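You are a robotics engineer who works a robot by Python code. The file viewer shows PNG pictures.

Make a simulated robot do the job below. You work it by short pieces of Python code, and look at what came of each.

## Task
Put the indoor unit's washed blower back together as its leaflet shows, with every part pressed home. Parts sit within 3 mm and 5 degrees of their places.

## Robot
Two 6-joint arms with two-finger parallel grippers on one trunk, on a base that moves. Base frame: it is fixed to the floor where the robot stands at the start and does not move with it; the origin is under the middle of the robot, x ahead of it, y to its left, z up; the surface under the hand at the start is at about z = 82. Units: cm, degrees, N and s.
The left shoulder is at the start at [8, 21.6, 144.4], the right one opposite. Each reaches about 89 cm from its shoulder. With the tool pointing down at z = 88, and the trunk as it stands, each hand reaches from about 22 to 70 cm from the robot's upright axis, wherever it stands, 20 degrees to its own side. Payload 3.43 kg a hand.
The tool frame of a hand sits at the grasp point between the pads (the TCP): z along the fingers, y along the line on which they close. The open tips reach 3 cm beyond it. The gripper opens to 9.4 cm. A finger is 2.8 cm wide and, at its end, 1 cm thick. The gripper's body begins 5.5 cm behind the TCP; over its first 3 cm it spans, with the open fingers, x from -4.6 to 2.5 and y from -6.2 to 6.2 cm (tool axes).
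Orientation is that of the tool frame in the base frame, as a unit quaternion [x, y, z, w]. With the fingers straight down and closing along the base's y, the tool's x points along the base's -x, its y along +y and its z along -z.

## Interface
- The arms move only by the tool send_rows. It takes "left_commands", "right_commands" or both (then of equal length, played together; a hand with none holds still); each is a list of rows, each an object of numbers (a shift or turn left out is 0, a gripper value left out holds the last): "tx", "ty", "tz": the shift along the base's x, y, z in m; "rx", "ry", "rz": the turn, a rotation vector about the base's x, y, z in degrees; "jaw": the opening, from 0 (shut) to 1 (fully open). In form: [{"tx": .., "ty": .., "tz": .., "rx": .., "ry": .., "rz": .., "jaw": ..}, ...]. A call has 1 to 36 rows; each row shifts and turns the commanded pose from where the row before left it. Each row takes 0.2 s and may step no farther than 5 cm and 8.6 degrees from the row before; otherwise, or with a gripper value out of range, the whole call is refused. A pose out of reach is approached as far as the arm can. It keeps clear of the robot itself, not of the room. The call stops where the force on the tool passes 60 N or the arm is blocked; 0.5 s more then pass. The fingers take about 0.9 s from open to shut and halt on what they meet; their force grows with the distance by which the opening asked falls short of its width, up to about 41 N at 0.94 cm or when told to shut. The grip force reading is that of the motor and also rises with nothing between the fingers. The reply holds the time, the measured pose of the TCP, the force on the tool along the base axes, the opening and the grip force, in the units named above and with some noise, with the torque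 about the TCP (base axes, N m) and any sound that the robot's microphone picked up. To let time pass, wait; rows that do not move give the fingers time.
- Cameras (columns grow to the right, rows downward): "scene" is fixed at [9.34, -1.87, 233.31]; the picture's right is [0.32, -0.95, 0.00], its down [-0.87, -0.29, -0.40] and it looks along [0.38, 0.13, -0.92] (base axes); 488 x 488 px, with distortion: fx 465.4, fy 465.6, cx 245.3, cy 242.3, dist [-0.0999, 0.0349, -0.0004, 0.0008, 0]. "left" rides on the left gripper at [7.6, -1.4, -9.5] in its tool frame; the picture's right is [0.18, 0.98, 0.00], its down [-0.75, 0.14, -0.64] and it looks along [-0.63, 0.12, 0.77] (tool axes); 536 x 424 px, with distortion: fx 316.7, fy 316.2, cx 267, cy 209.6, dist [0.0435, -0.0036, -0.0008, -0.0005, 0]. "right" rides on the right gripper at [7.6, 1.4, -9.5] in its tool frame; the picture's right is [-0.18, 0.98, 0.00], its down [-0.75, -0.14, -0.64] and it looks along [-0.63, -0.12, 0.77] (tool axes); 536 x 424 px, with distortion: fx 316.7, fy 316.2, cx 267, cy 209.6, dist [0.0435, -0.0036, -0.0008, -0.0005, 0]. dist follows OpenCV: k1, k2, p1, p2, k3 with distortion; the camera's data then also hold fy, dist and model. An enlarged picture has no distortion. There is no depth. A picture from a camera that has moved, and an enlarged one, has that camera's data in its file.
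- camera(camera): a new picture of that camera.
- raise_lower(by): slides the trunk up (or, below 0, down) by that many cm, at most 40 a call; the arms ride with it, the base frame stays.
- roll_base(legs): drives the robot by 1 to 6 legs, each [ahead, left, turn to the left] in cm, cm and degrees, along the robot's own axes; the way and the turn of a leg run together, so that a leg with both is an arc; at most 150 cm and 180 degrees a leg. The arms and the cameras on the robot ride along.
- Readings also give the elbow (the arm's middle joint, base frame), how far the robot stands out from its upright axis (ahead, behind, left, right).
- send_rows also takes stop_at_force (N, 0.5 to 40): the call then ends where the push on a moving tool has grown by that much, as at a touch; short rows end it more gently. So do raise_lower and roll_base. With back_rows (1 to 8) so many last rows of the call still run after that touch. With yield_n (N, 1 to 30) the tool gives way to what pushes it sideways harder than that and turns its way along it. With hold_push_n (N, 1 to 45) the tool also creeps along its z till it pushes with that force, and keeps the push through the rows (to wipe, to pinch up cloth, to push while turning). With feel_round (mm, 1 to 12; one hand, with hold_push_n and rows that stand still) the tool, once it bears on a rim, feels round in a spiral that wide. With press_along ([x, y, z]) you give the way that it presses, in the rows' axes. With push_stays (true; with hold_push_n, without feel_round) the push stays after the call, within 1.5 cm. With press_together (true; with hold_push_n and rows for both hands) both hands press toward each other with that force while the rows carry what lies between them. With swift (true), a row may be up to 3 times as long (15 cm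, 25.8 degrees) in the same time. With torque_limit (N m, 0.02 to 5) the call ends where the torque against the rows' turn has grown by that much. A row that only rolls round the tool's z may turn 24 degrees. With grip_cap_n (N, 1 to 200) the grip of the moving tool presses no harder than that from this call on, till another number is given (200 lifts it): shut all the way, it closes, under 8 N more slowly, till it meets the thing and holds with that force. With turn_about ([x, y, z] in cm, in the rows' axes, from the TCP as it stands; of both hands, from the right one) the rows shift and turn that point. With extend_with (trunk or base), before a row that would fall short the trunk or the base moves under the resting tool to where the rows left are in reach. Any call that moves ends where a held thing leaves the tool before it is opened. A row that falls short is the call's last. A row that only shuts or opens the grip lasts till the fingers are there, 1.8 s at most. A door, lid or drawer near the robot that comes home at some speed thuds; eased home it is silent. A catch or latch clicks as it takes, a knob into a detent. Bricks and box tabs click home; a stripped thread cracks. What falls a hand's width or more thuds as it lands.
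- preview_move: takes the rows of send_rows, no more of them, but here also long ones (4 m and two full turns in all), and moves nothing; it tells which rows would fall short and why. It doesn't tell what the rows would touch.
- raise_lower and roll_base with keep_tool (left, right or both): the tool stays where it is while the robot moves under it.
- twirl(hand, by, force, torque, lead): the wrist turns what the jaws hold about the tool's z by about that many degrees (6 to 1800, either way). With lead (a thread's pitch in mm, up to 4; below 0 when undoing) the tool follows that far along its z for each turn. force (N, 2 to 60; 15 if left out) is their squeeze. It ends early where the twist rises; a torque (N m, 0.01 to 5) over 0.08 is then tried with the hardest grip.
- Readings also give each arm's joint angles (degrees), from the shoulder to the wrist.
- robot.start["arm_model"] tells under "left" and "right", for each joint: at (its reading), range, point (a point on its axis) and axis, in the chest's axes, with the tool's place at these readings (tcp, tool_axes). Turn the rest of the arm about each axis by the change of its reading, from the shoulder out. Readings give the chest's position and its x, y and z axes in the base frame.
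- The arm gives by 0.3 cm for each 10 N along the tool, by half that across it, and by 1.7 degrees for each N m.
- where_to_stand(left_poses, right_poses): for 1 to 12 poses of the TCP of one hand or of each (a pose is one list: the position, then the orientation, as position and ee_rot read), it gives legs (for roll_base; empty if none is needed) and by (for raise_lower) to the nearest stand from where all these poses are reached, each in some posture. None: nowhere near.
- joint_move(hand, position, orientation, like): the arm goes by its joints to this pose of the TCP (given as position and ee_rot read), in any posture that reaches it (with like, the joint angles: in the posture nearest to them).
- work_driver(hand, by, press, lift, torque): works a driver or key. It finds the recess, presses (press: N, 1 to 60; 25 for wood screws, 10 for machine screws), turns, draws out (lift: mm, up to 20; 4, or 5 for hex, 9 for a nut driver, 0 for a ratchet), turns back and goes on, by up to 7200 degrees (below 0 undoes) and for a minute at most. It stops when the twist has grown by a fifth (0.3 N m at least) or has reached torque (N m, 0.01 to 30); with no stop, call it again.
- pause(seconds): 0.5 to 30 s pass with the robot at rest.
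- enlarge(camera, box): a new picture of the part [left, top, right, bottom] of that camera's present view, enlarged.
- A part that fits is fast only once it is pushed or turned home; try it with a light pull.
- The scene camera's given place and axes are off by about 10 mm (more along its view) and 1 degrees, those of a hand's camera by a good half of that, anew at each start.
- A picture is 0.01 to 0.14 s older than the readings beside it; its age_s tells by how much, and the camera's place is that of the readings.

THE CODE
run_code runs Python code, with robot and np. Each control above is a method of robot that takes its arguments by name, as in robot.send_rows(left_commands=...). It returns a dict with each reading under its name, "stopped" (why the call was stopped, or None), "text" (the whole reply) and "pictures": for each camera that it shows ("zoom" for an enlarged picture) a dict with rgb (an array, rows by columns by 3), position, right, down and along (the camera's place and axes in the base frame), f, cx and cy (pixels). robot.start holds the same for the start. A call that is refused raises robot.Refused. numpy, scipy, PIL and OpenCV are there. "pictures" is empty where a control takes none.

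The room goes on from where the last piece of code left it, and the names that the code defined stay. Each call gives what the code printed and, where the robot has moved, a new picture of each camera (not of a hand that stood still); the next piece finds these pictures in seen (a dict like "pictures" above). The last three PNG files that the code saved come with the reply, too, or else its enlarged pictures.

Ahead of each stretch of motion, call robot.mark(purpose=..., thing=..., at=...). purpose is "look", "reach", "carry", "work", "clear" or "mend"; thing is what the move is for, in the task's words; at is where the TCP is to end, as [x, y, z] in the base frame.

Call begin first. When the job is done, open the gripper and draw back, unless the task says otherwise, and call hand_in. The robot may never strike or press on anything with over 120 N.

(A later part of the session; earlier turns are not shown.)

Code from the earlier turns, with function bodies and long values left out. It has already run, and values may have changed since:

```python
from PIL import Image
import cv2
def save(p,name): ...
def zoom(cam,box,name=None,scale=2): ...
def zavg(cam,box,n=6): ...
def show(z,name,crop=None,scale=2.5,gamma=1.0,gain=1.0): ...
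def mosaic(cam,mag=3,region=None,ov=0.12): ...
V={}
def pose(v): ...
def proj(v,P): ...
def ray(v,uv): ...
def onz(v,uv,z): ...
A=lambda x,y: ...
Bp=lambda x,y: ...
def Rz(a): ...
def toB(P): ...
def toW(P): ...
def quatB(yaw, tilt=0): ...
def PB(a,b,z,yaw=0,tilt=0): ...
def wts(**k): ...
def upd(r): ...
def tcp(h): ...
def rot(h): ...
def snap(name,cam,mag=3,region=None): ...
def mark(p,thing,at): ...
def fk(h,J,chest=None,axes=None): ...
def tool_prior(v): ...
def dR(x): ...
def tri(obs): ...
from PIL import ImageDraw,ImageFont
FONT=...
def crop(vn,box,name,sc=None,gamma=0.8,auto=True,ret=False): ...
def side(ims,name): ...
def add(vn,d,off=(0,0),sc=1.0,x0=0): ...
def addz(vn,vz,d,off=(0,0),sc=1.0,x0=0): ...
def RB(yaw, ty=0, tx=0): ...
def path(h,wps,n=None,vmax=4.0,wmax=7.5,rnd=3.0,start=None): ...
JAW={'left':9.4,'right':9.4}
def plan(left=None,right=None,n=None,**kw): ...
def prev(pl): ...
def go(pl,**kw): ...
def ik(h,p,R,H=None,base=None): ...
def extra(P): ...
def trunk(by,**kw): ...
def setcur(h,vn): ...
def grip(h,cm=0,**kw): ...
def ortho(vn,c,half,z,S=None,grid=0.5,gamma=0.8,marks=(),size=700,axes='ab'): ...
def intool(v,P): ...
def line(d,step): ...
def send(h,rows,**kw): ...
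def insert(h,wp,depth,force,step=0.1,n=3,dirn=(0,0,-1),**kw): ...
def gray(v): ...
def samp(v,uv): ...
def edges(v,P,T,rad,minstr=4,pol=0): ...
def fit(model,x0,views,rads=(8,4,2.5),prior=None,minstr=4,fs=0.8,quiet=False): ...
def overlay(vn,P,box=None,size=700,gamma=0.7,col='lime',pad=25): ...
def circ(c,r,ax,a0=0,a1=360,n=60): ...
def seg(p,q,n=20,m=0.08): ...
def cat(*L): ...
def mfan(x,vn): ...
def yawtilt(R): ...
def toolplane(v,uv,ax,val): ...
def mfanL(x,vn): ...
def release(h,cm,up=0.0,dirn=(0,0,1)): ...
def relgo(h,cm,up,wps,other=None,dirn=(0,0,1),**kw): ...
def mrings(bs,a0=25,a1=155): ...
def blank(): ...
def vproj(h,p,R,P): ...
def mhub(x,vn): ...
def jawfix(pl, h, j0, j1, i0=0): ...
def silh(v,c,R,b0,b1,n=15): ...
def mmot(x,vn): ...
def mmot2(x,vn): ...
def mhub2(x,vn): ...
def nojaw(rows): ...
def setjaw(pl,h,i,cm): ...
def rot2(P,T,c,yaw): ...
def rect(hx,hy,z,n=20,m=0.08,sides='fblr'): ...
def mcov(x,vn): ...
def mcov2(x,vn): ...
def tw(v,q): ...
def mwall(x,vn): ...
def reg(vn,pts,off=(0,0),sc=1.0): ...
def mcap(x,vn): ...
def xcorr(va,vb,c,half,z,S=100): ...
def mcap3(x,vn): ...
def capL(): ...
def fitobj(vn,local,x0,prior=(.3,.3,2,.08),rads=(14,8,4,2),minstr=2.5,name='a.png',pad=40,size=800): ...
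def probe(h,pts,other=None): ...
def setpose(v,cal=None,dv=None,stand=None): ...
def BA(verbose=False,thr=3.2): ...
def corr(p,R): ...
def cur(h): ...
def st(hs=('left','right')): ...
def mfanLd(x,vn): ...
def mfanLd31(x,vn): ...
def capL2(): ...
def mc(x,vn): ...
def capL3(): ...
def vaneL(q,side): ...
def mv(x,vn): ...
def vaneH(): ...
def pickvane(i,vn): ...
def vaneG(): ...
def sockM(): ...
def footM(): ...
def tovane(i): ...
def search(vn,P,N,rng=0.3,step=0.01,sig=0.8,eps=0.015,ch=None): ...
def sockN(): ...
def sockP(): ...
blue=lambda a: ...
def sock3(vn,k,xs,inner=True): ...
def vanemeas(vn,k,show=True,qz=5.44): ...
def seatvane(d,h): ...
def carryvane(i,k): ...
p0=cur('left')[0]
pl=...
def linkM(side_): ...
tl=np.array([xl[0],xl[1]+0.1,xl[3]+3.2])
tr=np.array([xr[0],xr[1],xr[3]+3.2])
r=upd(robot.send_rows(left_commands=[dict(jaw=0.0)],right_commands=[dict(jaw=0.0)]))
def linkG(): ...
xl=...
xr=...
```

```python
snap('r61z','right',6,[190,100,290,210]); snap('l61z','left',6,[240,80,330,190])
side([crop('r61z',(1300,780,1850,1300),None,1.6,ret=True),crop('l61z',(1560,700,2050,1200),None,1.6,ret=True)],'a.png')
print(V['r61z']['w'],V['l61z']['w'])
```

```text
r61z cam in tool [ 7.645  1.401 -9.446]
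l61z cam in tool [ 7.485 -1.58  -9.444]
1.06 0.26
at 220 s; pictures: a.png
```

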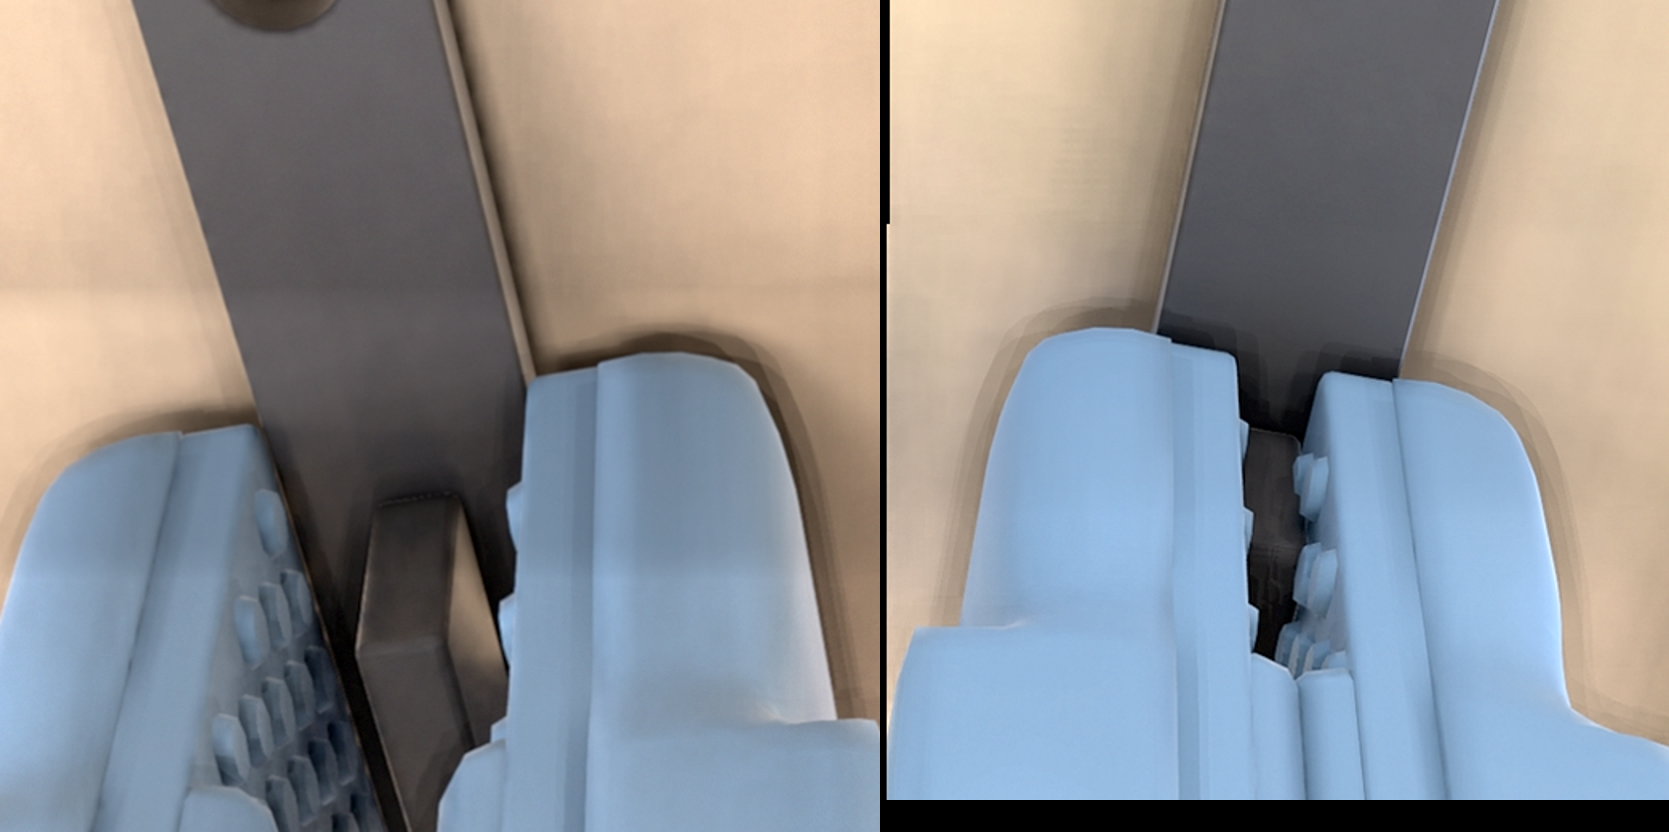

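```python
p=cur('right')[0]; mark('mend','link bar',p+[0,0,0.25])
grip('right',1.6)
r=send('right',[dict(tz=0.0027),dict(jaw=0.0)]); JAW['right']=0
snap('r62','right',4,[140,0,380,230])
def linkG(s):
    # s=+1: camera on the +y side, so that side's silhouette is the bottom edge
    return cat(seg([-4.4,-0.6*s,0],[-1.6,-0.6*s,0],24),seg([-4.4,0.6*s,-0.33],[-1.6,0.6*s,-0.33],24),seg([-4.5,-0.5,-0.33],[-4.5,0.5,-0.33],12),circ([-3.5,0,0],0.3,'z',n=36))
xr,qr=fitobj('r62',linkG(1),[65.35,-52.72,-90.4,83.43],prior=(.3,.3,1,.1),rads=(5,3,2),minstr=1.5,name='b.png',size=600,pad=120)
xl,ql=fitobj('l61',linkG(-1),[59.73,40.63,0,83.4],prior=(.3,.3,1,.1),rads=(5,3,2),minstr=1.5,name='a.png',size=600,pad=120)
```

```text
t 220.9 H 145.68
  right [ 65.3  -52.73  86.63] yaw,tilt [-90.37  -0.26  -0.44] w 1.58 g 0.0 F [-0.2  0.   0. ] M [-0.03 -0.03  0.02] J [34.2, 17.1, 0.0, 70.5, -0.4, -87.6, 55.7]
t 221.8 H 145.68
  right [ 65.18 -52.83  86.71] yaw,tilt [-90.37  -0.26  -0.44] w 0.27 g 41.0 F [0.9 0.  0.1] M [-0.03  0.    0.07] J [34.3, 17.0, 0.0, 71.2, -0.4, -88.0, 55.7]
r62 cam in tool [ 7.778  1.591 -9.628]
fit [ 65.169 -52.92  -90.33   82.989] n {'r62': 47} med 0.19
 in tool [-0.086 -0.023  3.751] tool [ 65.209 -52.801  86.739] [-90.422  -0.253  -0.508]
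fit [59.902 40.693  0.072 82.713] n {'l61': 79} med 0.04
 in tool [-0.262  0.097  3.852] tool [59.633 40.601 86.564] [-0.01   0.093 -0.072]
at 222 s; pictures: scene, right, b.png, a.png
```

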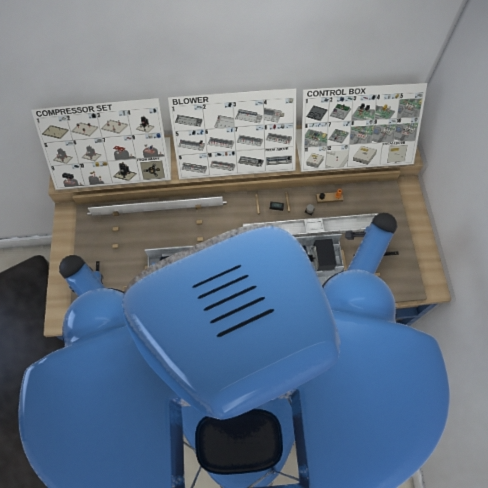

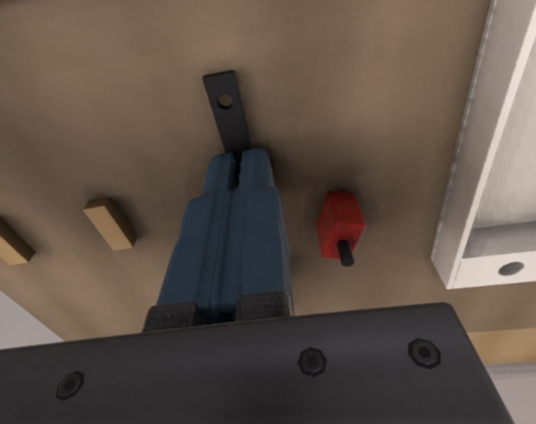

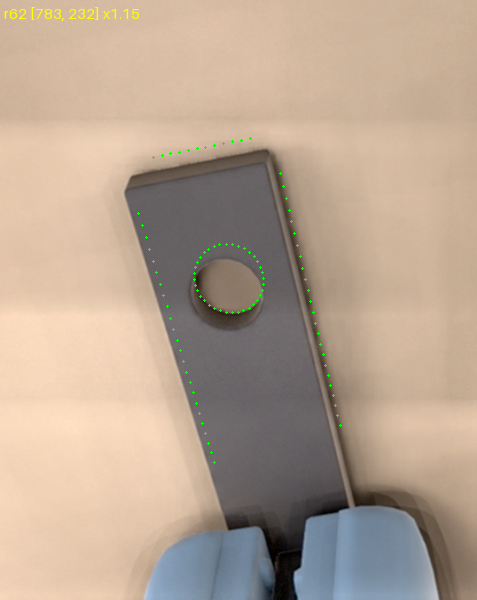

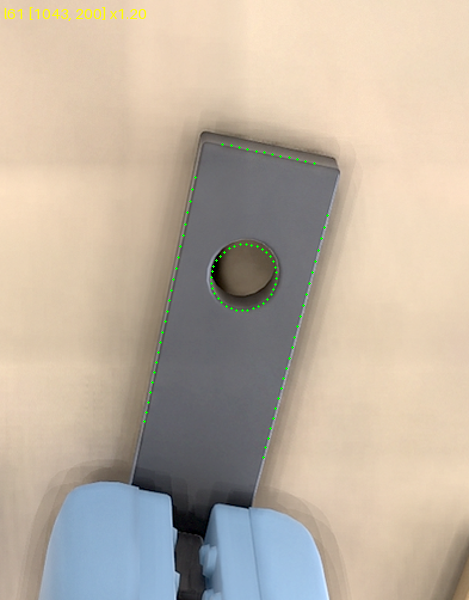

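```python
def rayq(vn,uv,qz):
    v=V[vn]; setpose(v); d=v['Rc']@np.array([(uv[0]-v['cx'])/v['f'],(uv[1]-v['cy'])/v['f'],1]); return v['pc']+d*(qz-v['pc'][2])/d[2]
print([rayq('l61',(1246.3,428.3),z).round(3) for z in (3.0,3.15,3.3)]); print([rayq('r62',(980.4,487.7),z).round(3) for z in (3.0,3.15,3.3)])
pL=cur('left')[0]; pR=cur('right')[0]
tl=np.array([53.68,9.55,92.5]); tr=np.array([53.68,-15.5,92.55])
pl=plan(left=[dict(p=[pL[0],pL[1],93],yaw=-10,r=3),dict(p=[54.5,30,96.8],yaw=-85,r=5),dict(p=[tl[0],tl[1],96.3],yaw=-90,r=2),dict(p=tl,ty=0,tx=0)],
        right=[dict(p=[pR[0]-.5,pR[1],94],r=3),dict(p=[54.3,-44,97.3],r=5),dict(p=[tr[0],tr[1],96.3],r=2),dict(p=tr,yaw=-90,ty=0,tx=0)],vmax=3.6)
for h in pl: pl[h][0].append({})
r=prev(pl)
if 'short' not in r['text']:
    mark('carry','link bars',tl-[0,0,1.4]); go(pl)
    snap('l63','left',4,[150,0,420,200]); snap('r63','right',4,[110,0,380,220])
    crop('l63',(680,70,1750,880),'a.png',sc=1.3); crop('r63',(520,70,1600,950),'b.png',sc=1.3)
```

```text
[array([ 3.551, -0.044,  3.   ]), array([ 3.503, -0.023,  3.15 ]), array([ 3.455, -0.003,  3.3  ])]
[array([3.557, 0.057, 3.   ]), array([3.502, 0.028, 3.15 ]), array([ 3.448, -0.002,  3.3  ])]
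preview 24 rows: every row is in reach
t 226.9 H 145.68
  left [53.81  9.54 92.54] yaw,tilt [-89.64   0.25  -0.38] w 0.26 g 41.3 F [ 0.2  0.5 -0.2] M [-0.03  0.01 -0.03] J [-14.8, -14.2, 0.0, 116.9, 0.2, -102.4, -74.3]
  right [ 53.62 -15.46  92.59] yaw,tilt [-90.47  -0.16   0.03] w 0.26 g 40.6 F [-0.1 -0.5  0.3] M [-0.01 -0.02  0.01] J [-23.4, -11.5, 0.0, 114.7, 0.0, -103.2, 113.4]
l63 cam in tool [ 7.615 -1.442 -9.368]
r63 cam in tool [ 7.567  1.466 -9.47 ]
a.png l63 off (680, 70) sc 1.3
b.png r63 off (520, 70) sc 1.3
at 227 s; pictures: scene, right, left, a.png, b.png
```

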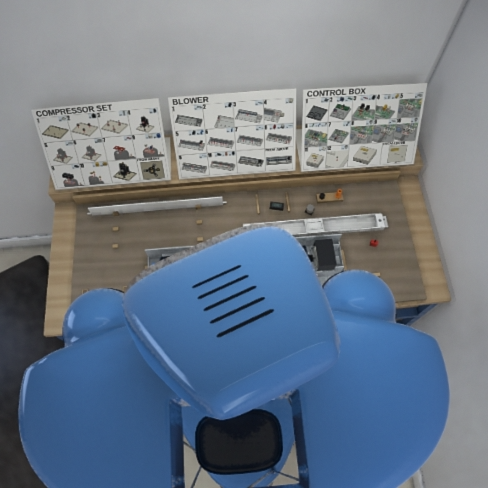

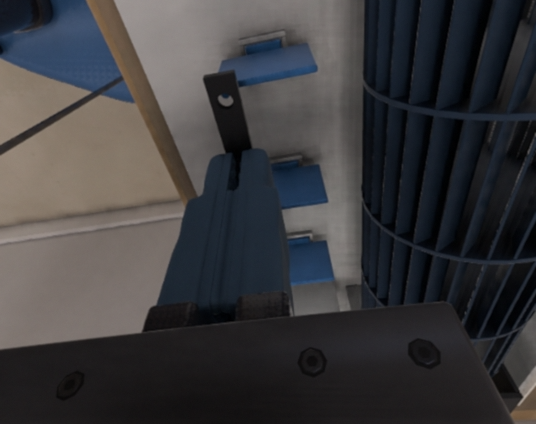

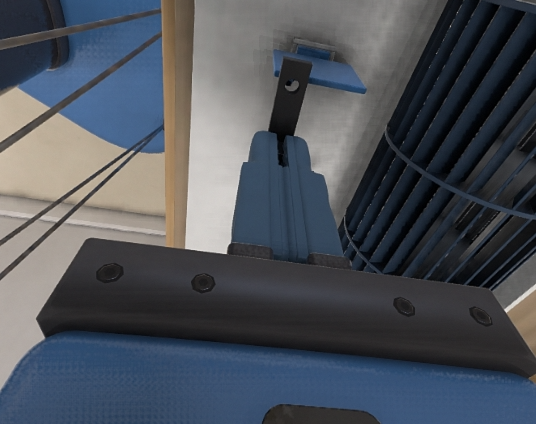

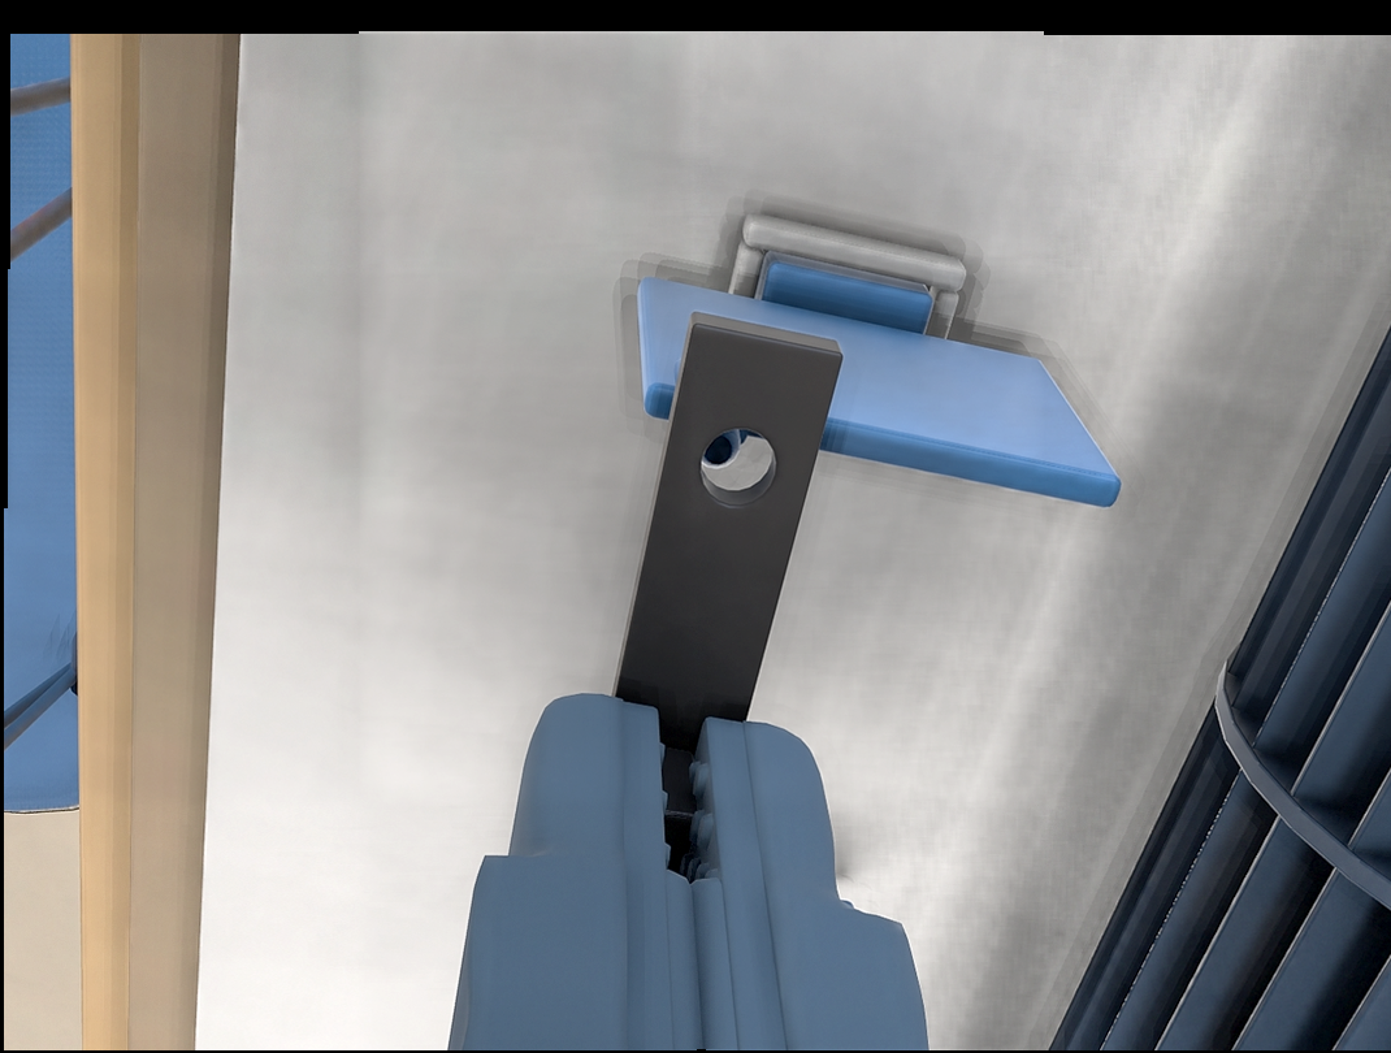

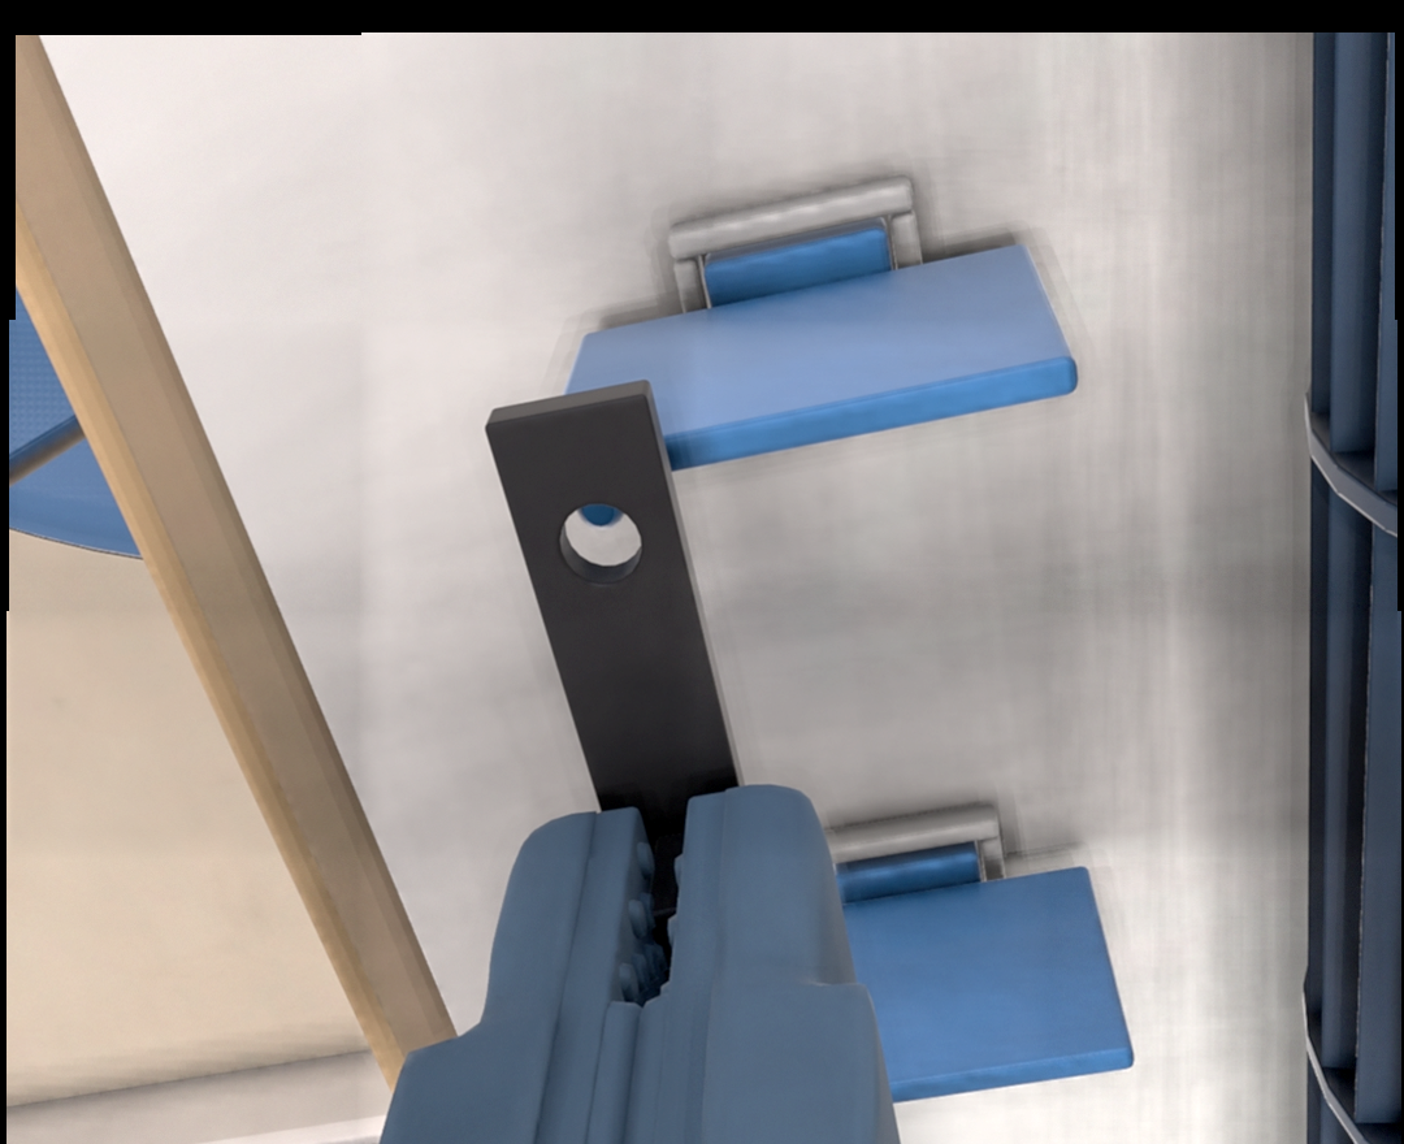

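```python
def vaneS(cam):
    hl,ht,h=2.19,0.15,3.6
    E=[seg([-hl,ht,-h+.02],[-1.3,ht,-h+.02],10),seg([1.3,ht,-h+.02],[hl,ht,-h+.02],10),seg([-0.5,-ht,-0.03],[hl,-ht,-0.03],24),seg([hl,ht-.02,-0.1],[hl,ht-.02,-h],20),seg([hl,-ht,-.03],[hl,ht,-.03],6,.3)]
    E+=[seg([-hl,ht-.02,-(0.1 if cam=='l' else 2.3)],[-hl,ht-.02,-h],16)]
    return cat(*E)
xl,ql=fitobj('l63',vaneS('l'),[55.3,13,0,87.6],prior=(.3,.3,.5,.3),rads=(9,5,3,2),minstr=1.5,name='a.png',size=700,pad=60)
xr,qr=fitobj('r63',vaneS('r'),[55.3,-12,0,87.6],prior=(.3,.3,.5,.3),rads=(9,5,3,2),minstr=1.5,name='b.png',size=700,pad=60)
for vn,x,uv in (('l63',xl,(1232.3,415.4)),('r63',xr,(980,460.8))):
    q=intool(V[vn],toW([x[0]-1.61,x[1],x[3]+1.0])); print(vn,'pin by plate',q,'by top',rayq(vn,uv,q[2]))
side([ortho('l63',(55,6),(8,12),83.3,S=40),ortho('r63',(55,-20),(8,12),83.3,S=40)],'c.png')
```

```text
fit [55.229 12.904  0.544 87.652] n {'l63': 80} med 0.28
 in tool [3.372 1.421 4.85 ] tool [53.808  9.55  92.514] [-89.642   0.252  -0.309]
fit [ 55.197 -12.029   0.003  87.543] n {'r63': 80} med 0.23
 in tool [3.446 1.541 5.044] tool [ 53.633 -15.467  92.585] [-90.423  -0.025   0.043]
l63 pin by plate [ 3.376 -0.184  3.843] by top [ 3.386 -0.111  3.843]
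r63 pin by plate [ 3.435 -0.069  4.045] by top [ 3.446 -0.08   4.045]
at 227 s; pictures: a.png, b.png, c.png
```

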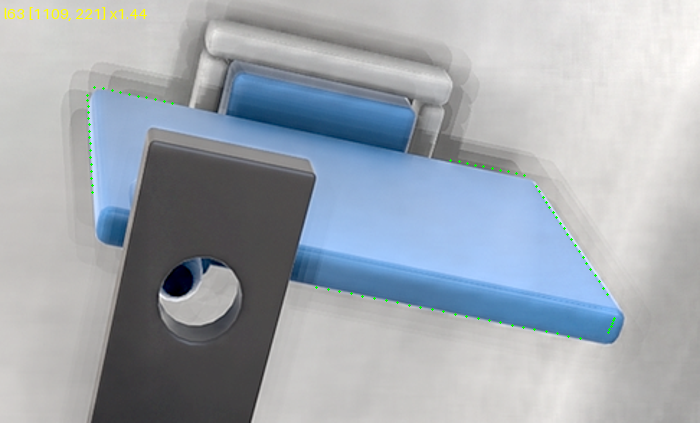

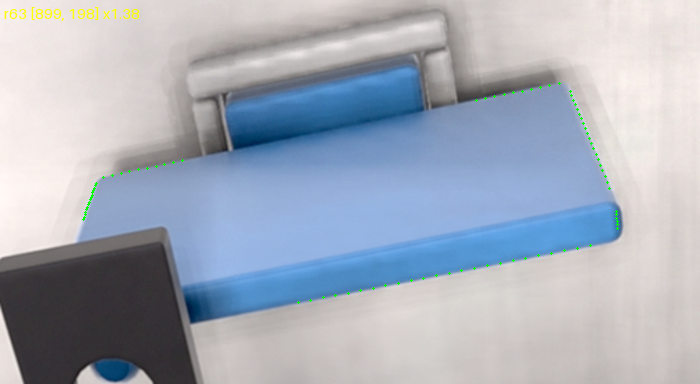

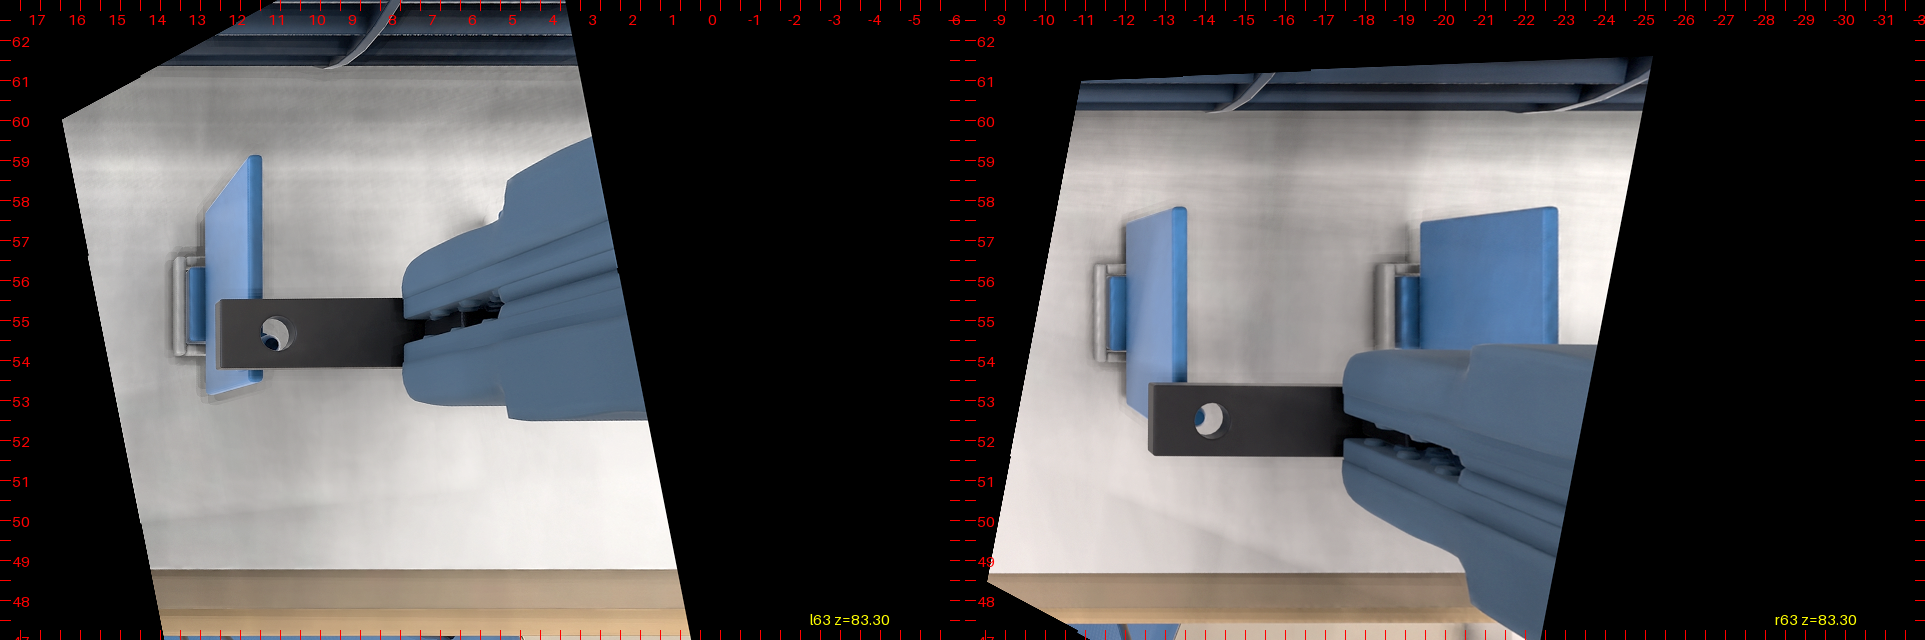

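```python
def linefit(vn,p,q,rad=(6,3,2),minstr=1.5,n=40,dirn=None):
    p,q=np.array(p,float),np.array(q,float); t=(q-p)/np.linalg.norm(q-p); nn=np.array([-t[1],t[0],0]) if dirn is None else np.array(dirn,float)
    x=fit(lambda x,_:seg(p+nn*x[0],q+nn*x[1],n,0.02),[0,0],[vn],rad,prior=(1,1),minstr=minstr,quiet=True)
    P,Q=p+nn*x[0],q+nn*x[1]; d=Q-P
    return P,Q,np.degrees(np.arctan2(d[1],d[0]))
print(linefit('l63',[48.78,13.3,83.3],[48.78,1.5,83.3]),linefit('l63',[55.55,12.1,83.3],[55.57,8.0,83.3]),linefit('l63',[53.8,12.2,83.3],[53.82,8.0,83.3]),linefit('l63',[61.37,13.5,83.3],[61.37,4,83.3]),sep='\n')
print(linefit('r63',[48.68,-9.2,83.3],[48.68,-20,83.3]),linefit('r63',[53.45,-13.7,83.3],[53.4,-17.4,83.3]),linefit('r63',[51.62,-13,83.3],[51.6,-17.4,83.3]),linefit('r63',[60.24,-11.2,83.3],[60.24,-24,83.3]),sep='\n')
```

```text
(array([48.764, 13.3  , 83.3  ]), array([48.768,  1.5  , 83.3  ]), np.float64(-89.979081167))
(array([55.523, 12.1  , 83.3  ]), array([55.552,  8.   , 83.3  ]), np.float64(-89.58771427783205))
(array([53.794, 12.2  , 83.3  ]), array([53.829,  8.   , 83.3  ]), np.float64(-89.52459420188836))
(array([61.35, 13.5 , 83.3 ]), array([61.356,  4.   , 83.3  ]), np.float64(-89.96646963635754))
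(array([48.667, -9.2  , 83.3  ]), array([ 48.68, -20.  ,  83.3 ]), np.float64(-89.93240411935626))
(array([ 53.364, -13.699,  83.3  ]), array([ 53.332, -17.399,  83.3  ]), np.float64(-90.48532308241083))
(array([ 51.599, -13.   ,  83.3  ]), array([ 51.575, -17.4  ,  83.3  ]), np.float64(-90.3177854186033))
(array([ 60.237, -11.2  ,  83.3  ]), array([ 60.23, -24.  ,  83.3 ]), np.float64(-90.03430263610764))
at 227 s; pictures: none, as the robot has not moved
```

```python
def row(d,rz=0,**kw):
    w=toW(np.array(d,float))/100; return dict(tx=float(w[0]),ty=float(w[1]),tz=float(w[2]),rz=float(rz),**kw)
mark('work','link bars',[53.68,9.45,91.1])
r=upd(robot.send_rows(left_commands=[row([-0.135,-0.115,-0.08],-0.42),{}],right_commands=[row([-0.075,-0.06,-0.28],0.42),{}])); st()
snap('l64','left',4,[150,0,420,200]); snap('r64','right',4,[110,0,380,220])
xl,ql=fitobj('l64',vaneS('l'),[55.3,13,0,87.6],prior=(.3,.3,.5,.3),rads=(9,5,3,2),minstr=1.5,name=None)
xr,qr=fitobj('r64',vaneS('r'),[55.3,-12,0,87.6],prior=(.3,.3,.5,.3),rads=(9,5,3,2),minstr=1.5,name=None)
for vn,x in (('l64',xl),('r64',xr)):
    q=intool(V[vn],toW([x[0]-1.61,x[1],x[3]+1.0])); print(vn,'pin by plate',q)
side([crop('l64',(1170,350,1320,500),None,4,ret=True),crop('r64',(905,410,1055,560),None,4,ret=True)],'a.png')
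```

```text
t 227.4 H 145.68
  left [53.61  9.51 92.38] yaw,tilt [-90.21   0.38  -0.17] w 0.26 g 40.7 F [-0.1  0.4 -0.2] M [0.02 0.   0.  ] J [-15.1, -14.3, 0.0, 116.8, 0.2, -102.2, -74.5]
  right [ 53.61 -15.47  92.39] yaw,tilt [-89.8    0.2    0.54] w 0.26 g 41.3 F [ 0.8 -0.4 -0.7] M [-0.02 -0.    0.  ] J [-23.1, -11.8, 0.0, 114.6, 0.4, -102.5, 112.7]
l64 cam in tool [ 7.627 -1.304 -9.421]
r64 cam in tool [ 7.587  1.57  -9.454]
fit [55.145 12.956  0.577 87.644] n {'l64': 79} med 0.27
 in tool [3.469 1.477 4.716] tool [53.635  9.515 92.37 ] [-90.128   0.306  -0.294]
fit [ 55.244 -12.047   0.052  87.548] n {'r64': 80} med 0.16
 in tool [3.378 1.608 4.869] tool [ 53.639 -15.472  92.384] [-89.851   0.08    0.513]
l64 pin by plate [ 3.46  -0.127  3.708]
r64 pin by plate [ 3.391 -0.001  3.867]
at 227 s; pictures: scene, a.png
```

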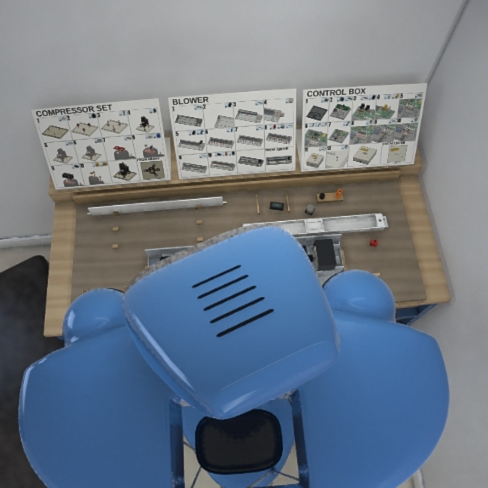

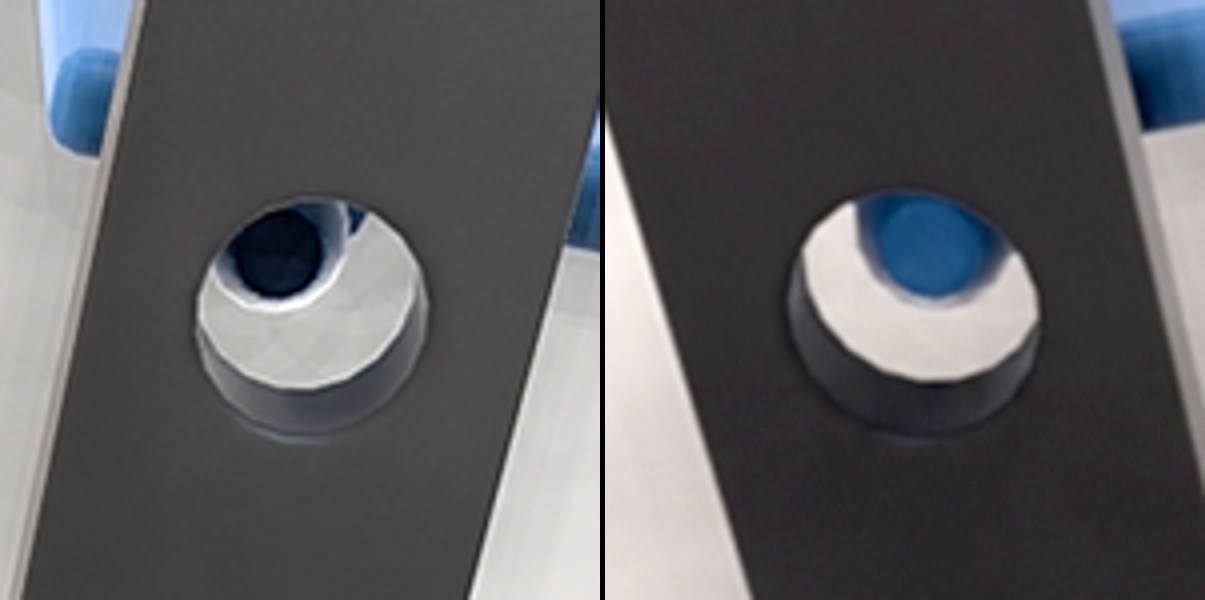

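```python
print(rayq('l64',(1239.5,413.5),3.71),rayq('r64',(987,472),3.87))
mark('work','link bar',[53.62,9.5,91.1])
r=send('left',[row([-0.02,-0.02,-0.1])]+line([0,0,-1.9],0.15)+[{},{}],stop_at_force=16)
snap('l65','left',4,[150,0,420,200]); crop('l65',(1000,150,1700,750),'a.png',sc=1.6)
```

```text
[ 3.462 -0.056  3.71 ] [ 3.384 -0.007  3.87 ]
t 230.4 H 145.66
  left [53.56  9.36 91.48] yaw,tilt [-90.21   0.32  -0.07] w 0.26 g 41.2 F [ 0.3 -0.3  0.5] M [ 0.06 -0.02 -0.02] J [-15.3, -14.5, 0.0, 115.2, 0.1, -100.4, -74.3]
  >> heard: pop, pop, pop
  >> stopped in row 12 (left hand): the force on the tool changed by as much as was asked; the commanded pose now lies on the row's line, as far along as the tool got
l65 cam in tool [ 7.693 -1.379 -9.437]
a.png l65 off (1000, 150) sc 1.6
at 230 s; pictures: scene, left, a.png
```

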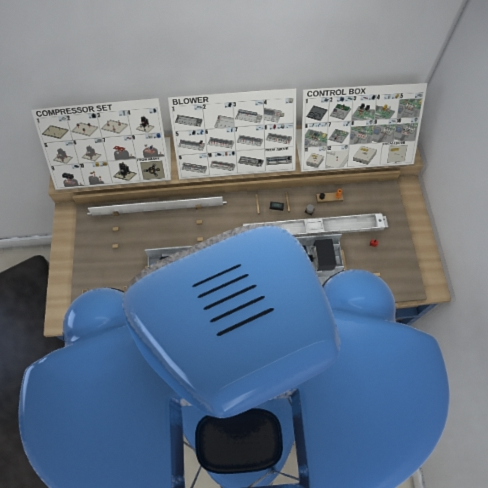

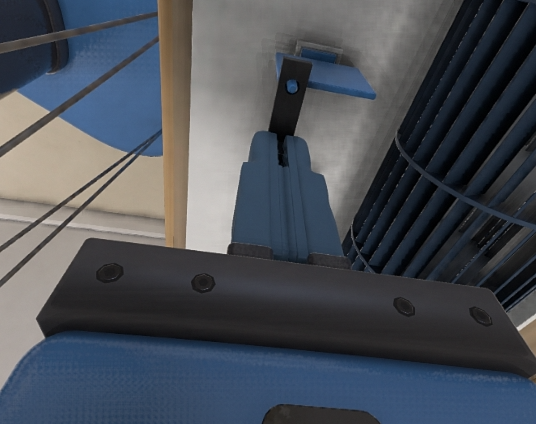

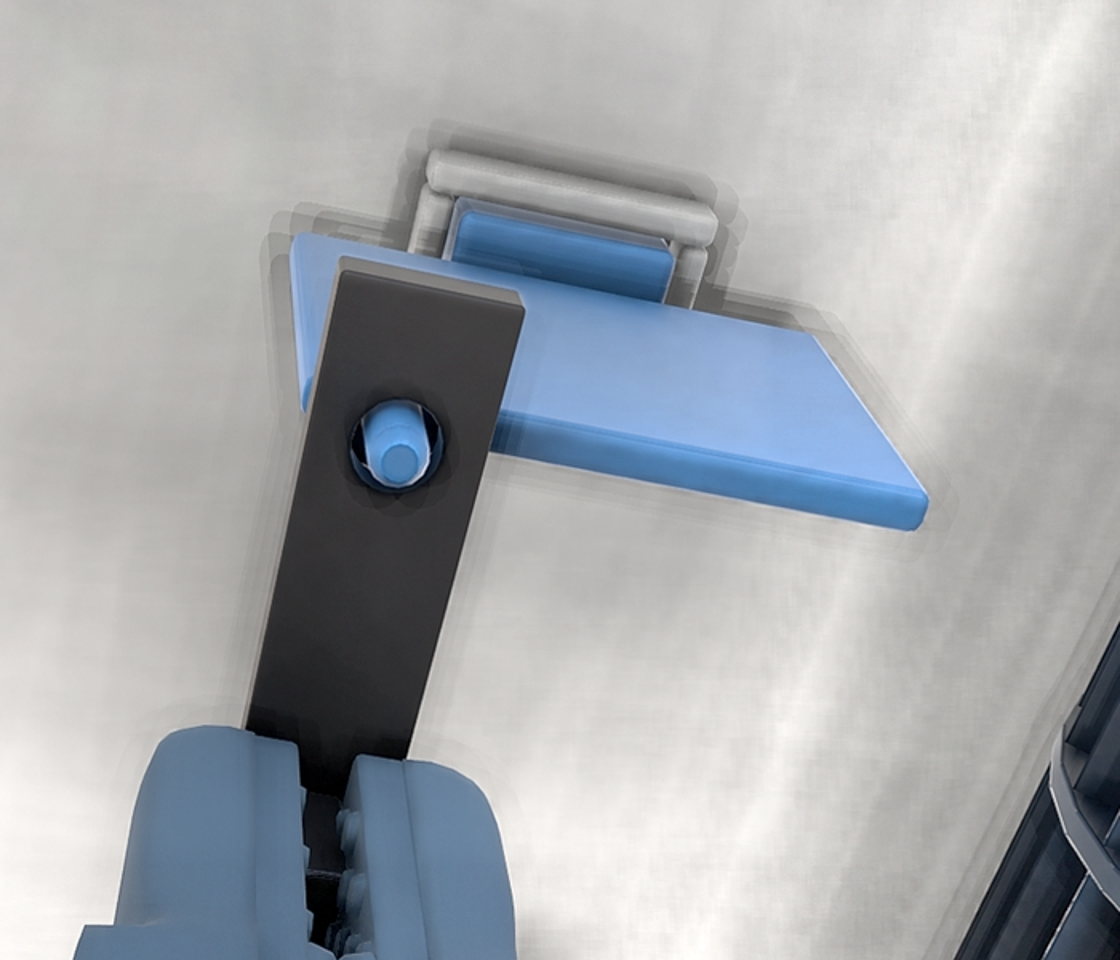

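```python
xl,ql=fitobj('l65',vaneS('l'),[55.3,13,0,87.6],prior=(.3,.3,.5,.3),rads=(9,5,3,2),minstr=1.5,name=None)
q=intool(V['l65'],toW([xl[0]-1.61,xl[1],xl[3]+1.0])); print('pin by plate',q, rayq('l65',(1000+400/1.6,150+463/1.6),q[2]))
def sideview(vn,b,a_rng,z_rng,S=200):
    v=V[vn]; setpose(v); aa=np.arange(a_rng[0],a_rng[1],1/S); zz=np.arange(z_rng[1],z_rng[0],-1/S)
    P=np.stack([np.repeat(aa[None],len(zz),0),np.full((len(zz),len(aa)),b),np.repeat(zz[:,None],len(aa),1)],-1)
    uv=proj(v,toW(P)).astype(np.float32); im=Image.fromarray((255*(cv2.remap(v['rgb'],uv[...,0],uv[...,1],cv2.INTER_CUBIC)/200.).clip(0,1)**0.7).astype(np.uint8)); d=ImageDraw.Draw(im)
    for z in np.arange(np.ceil(z_rng[0]*2)/2,z_rng[1],0.5): y=(z_rng[1]-z)*S; d.line([0,y,14,y],fill='red'); d.text((16,y-8),'%g'%z,fill='red',font=FONT)
    for a in np.arange(np.ceil(a_rng[0]*2)/2,a_rng[1],0.5): x=(a-a_rng[0])*S; d.line([x,0,x,12],fill='red'); d.text((x-10,12),'%g'%a,fill='red',font=FONT)
    return im
sideview('l59',-19.0,(52.3,58),(83,90),S=130).save('a.png')
side([crop('l64',(1180,200,1650,500),None,1.8,ret=True),crop('l65',(1180,200,1650,500),None,1.8,ret=True)],'b.png')
```

```text
fit [55.265 12.823 -0.054 87.469] n {'l65': 71} med 0.13
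 in tool [3.464 1.656 4.004] tool [53.573  9.376 91.472] [-90.225   0.32   -0.147]
pin by plate [3.455 0.052 2.995] [3.45  0.02  2.995]
at 230 s; pictures: a.png, b.png
```

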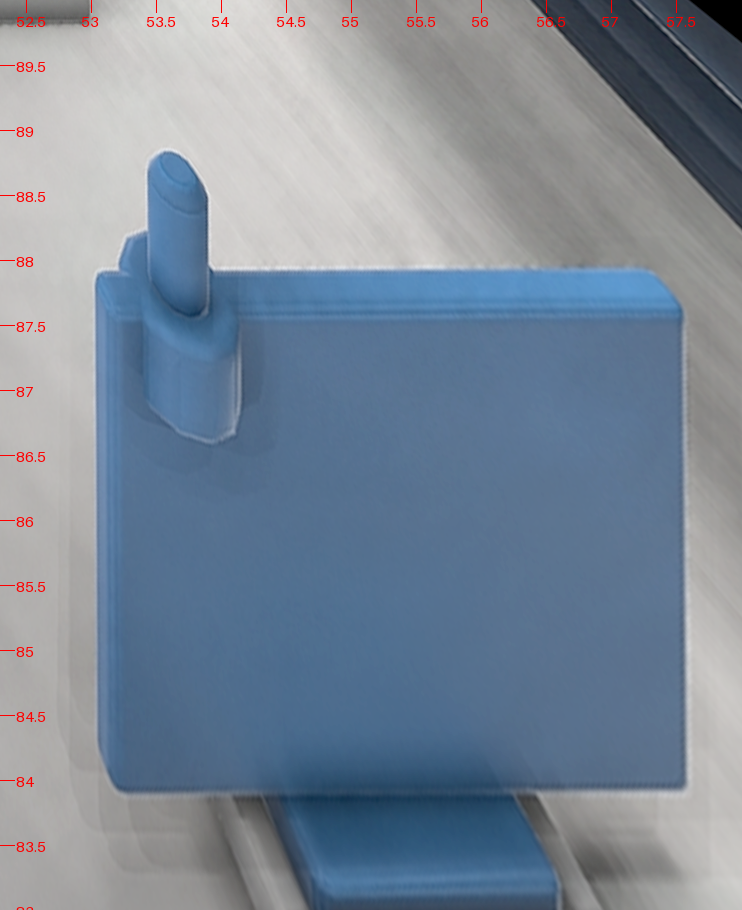

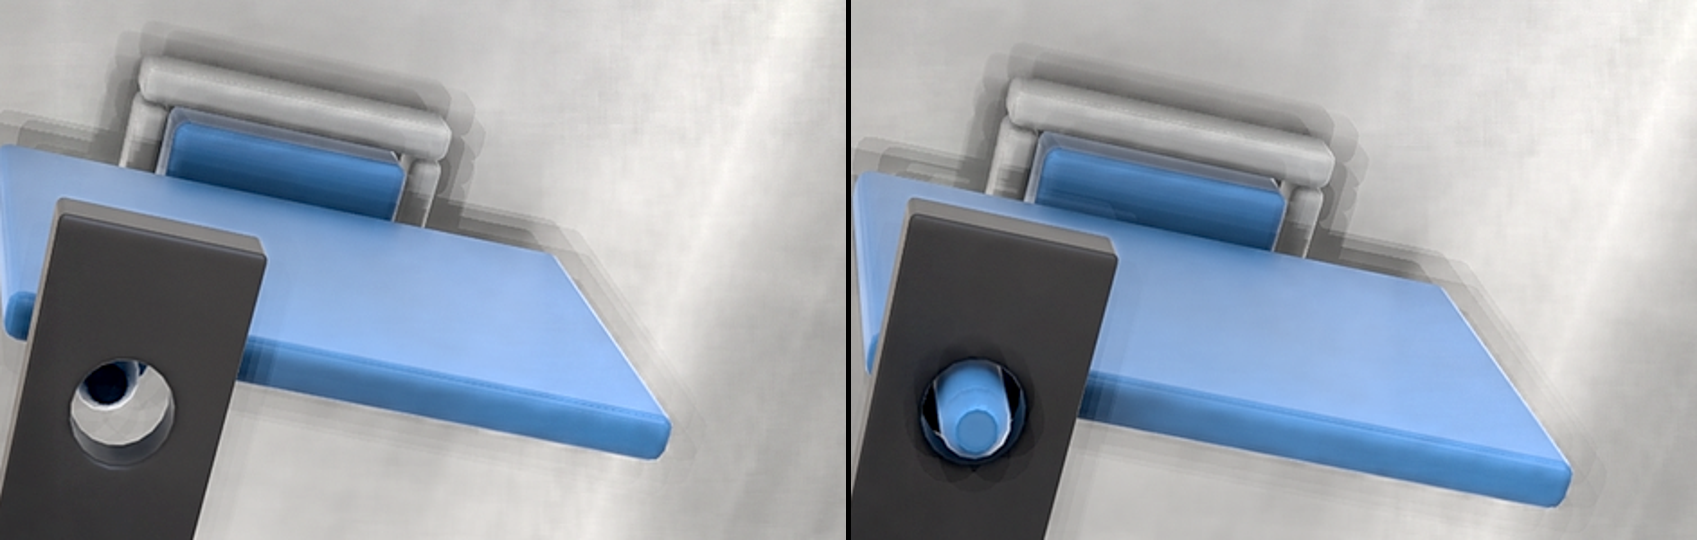

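```python
snap('l65z','left',6,[255,25,390,125]); crop('l65z',(1700,330,2420,800),'a.png',sc=2.2)
def sockL():
    return cat(seg([-1.1,0.8,-0.55],[1.1,0.8,-0.55],24),seg([-1.2,0.72,-0.08],[-1.2,0.1,-0.08],10),seg([1.2,0.72,-0.08],[1.2,0.1,-0.08],10))
for vn in ('l63','l64','l65'):
    v=V[vn]; setpose(v)
    # chassis front edge and fan edge give the true height
    print(vn,toB(v['Tp']),linefit(vn,[48.78,13.3,83.3],[48.78,3,83.3])[0],linefit(vn,[61.37,13.,83.3],[61.37,5,83.3],rad=(15,6,3,2))[0])
side([ortho(vn,(55.3,12.7),(3.2,1.6),84.0,S=150) for vn in ('l63','l64','l65')],'b.png')
side([ortho(vn,(55.3,12.7),(3.2,1.6),87.7,S=150) for vn in ('l63','l64','l65')],'c.png')
```

```text
l65z cam in tool [ 7.693 -1.379 -9.437]
a.png l65z off (1700, 330) sc 2.2
l63 [53.808  9.55  92.514] [48.764 13.3   83.3  ] [61.35 13.   83.3 ]
l64 [53.635  9.515 92.37 ] [48.686 13.3   83.3  ] [61.283 13.    83.3  ]
l65 [53.573  9.376 91.472] [48.656 13.3   83.3  ] [61.428 13.    83.3  ]
at 230 s; pictures: a.png, b.png, c.png
```

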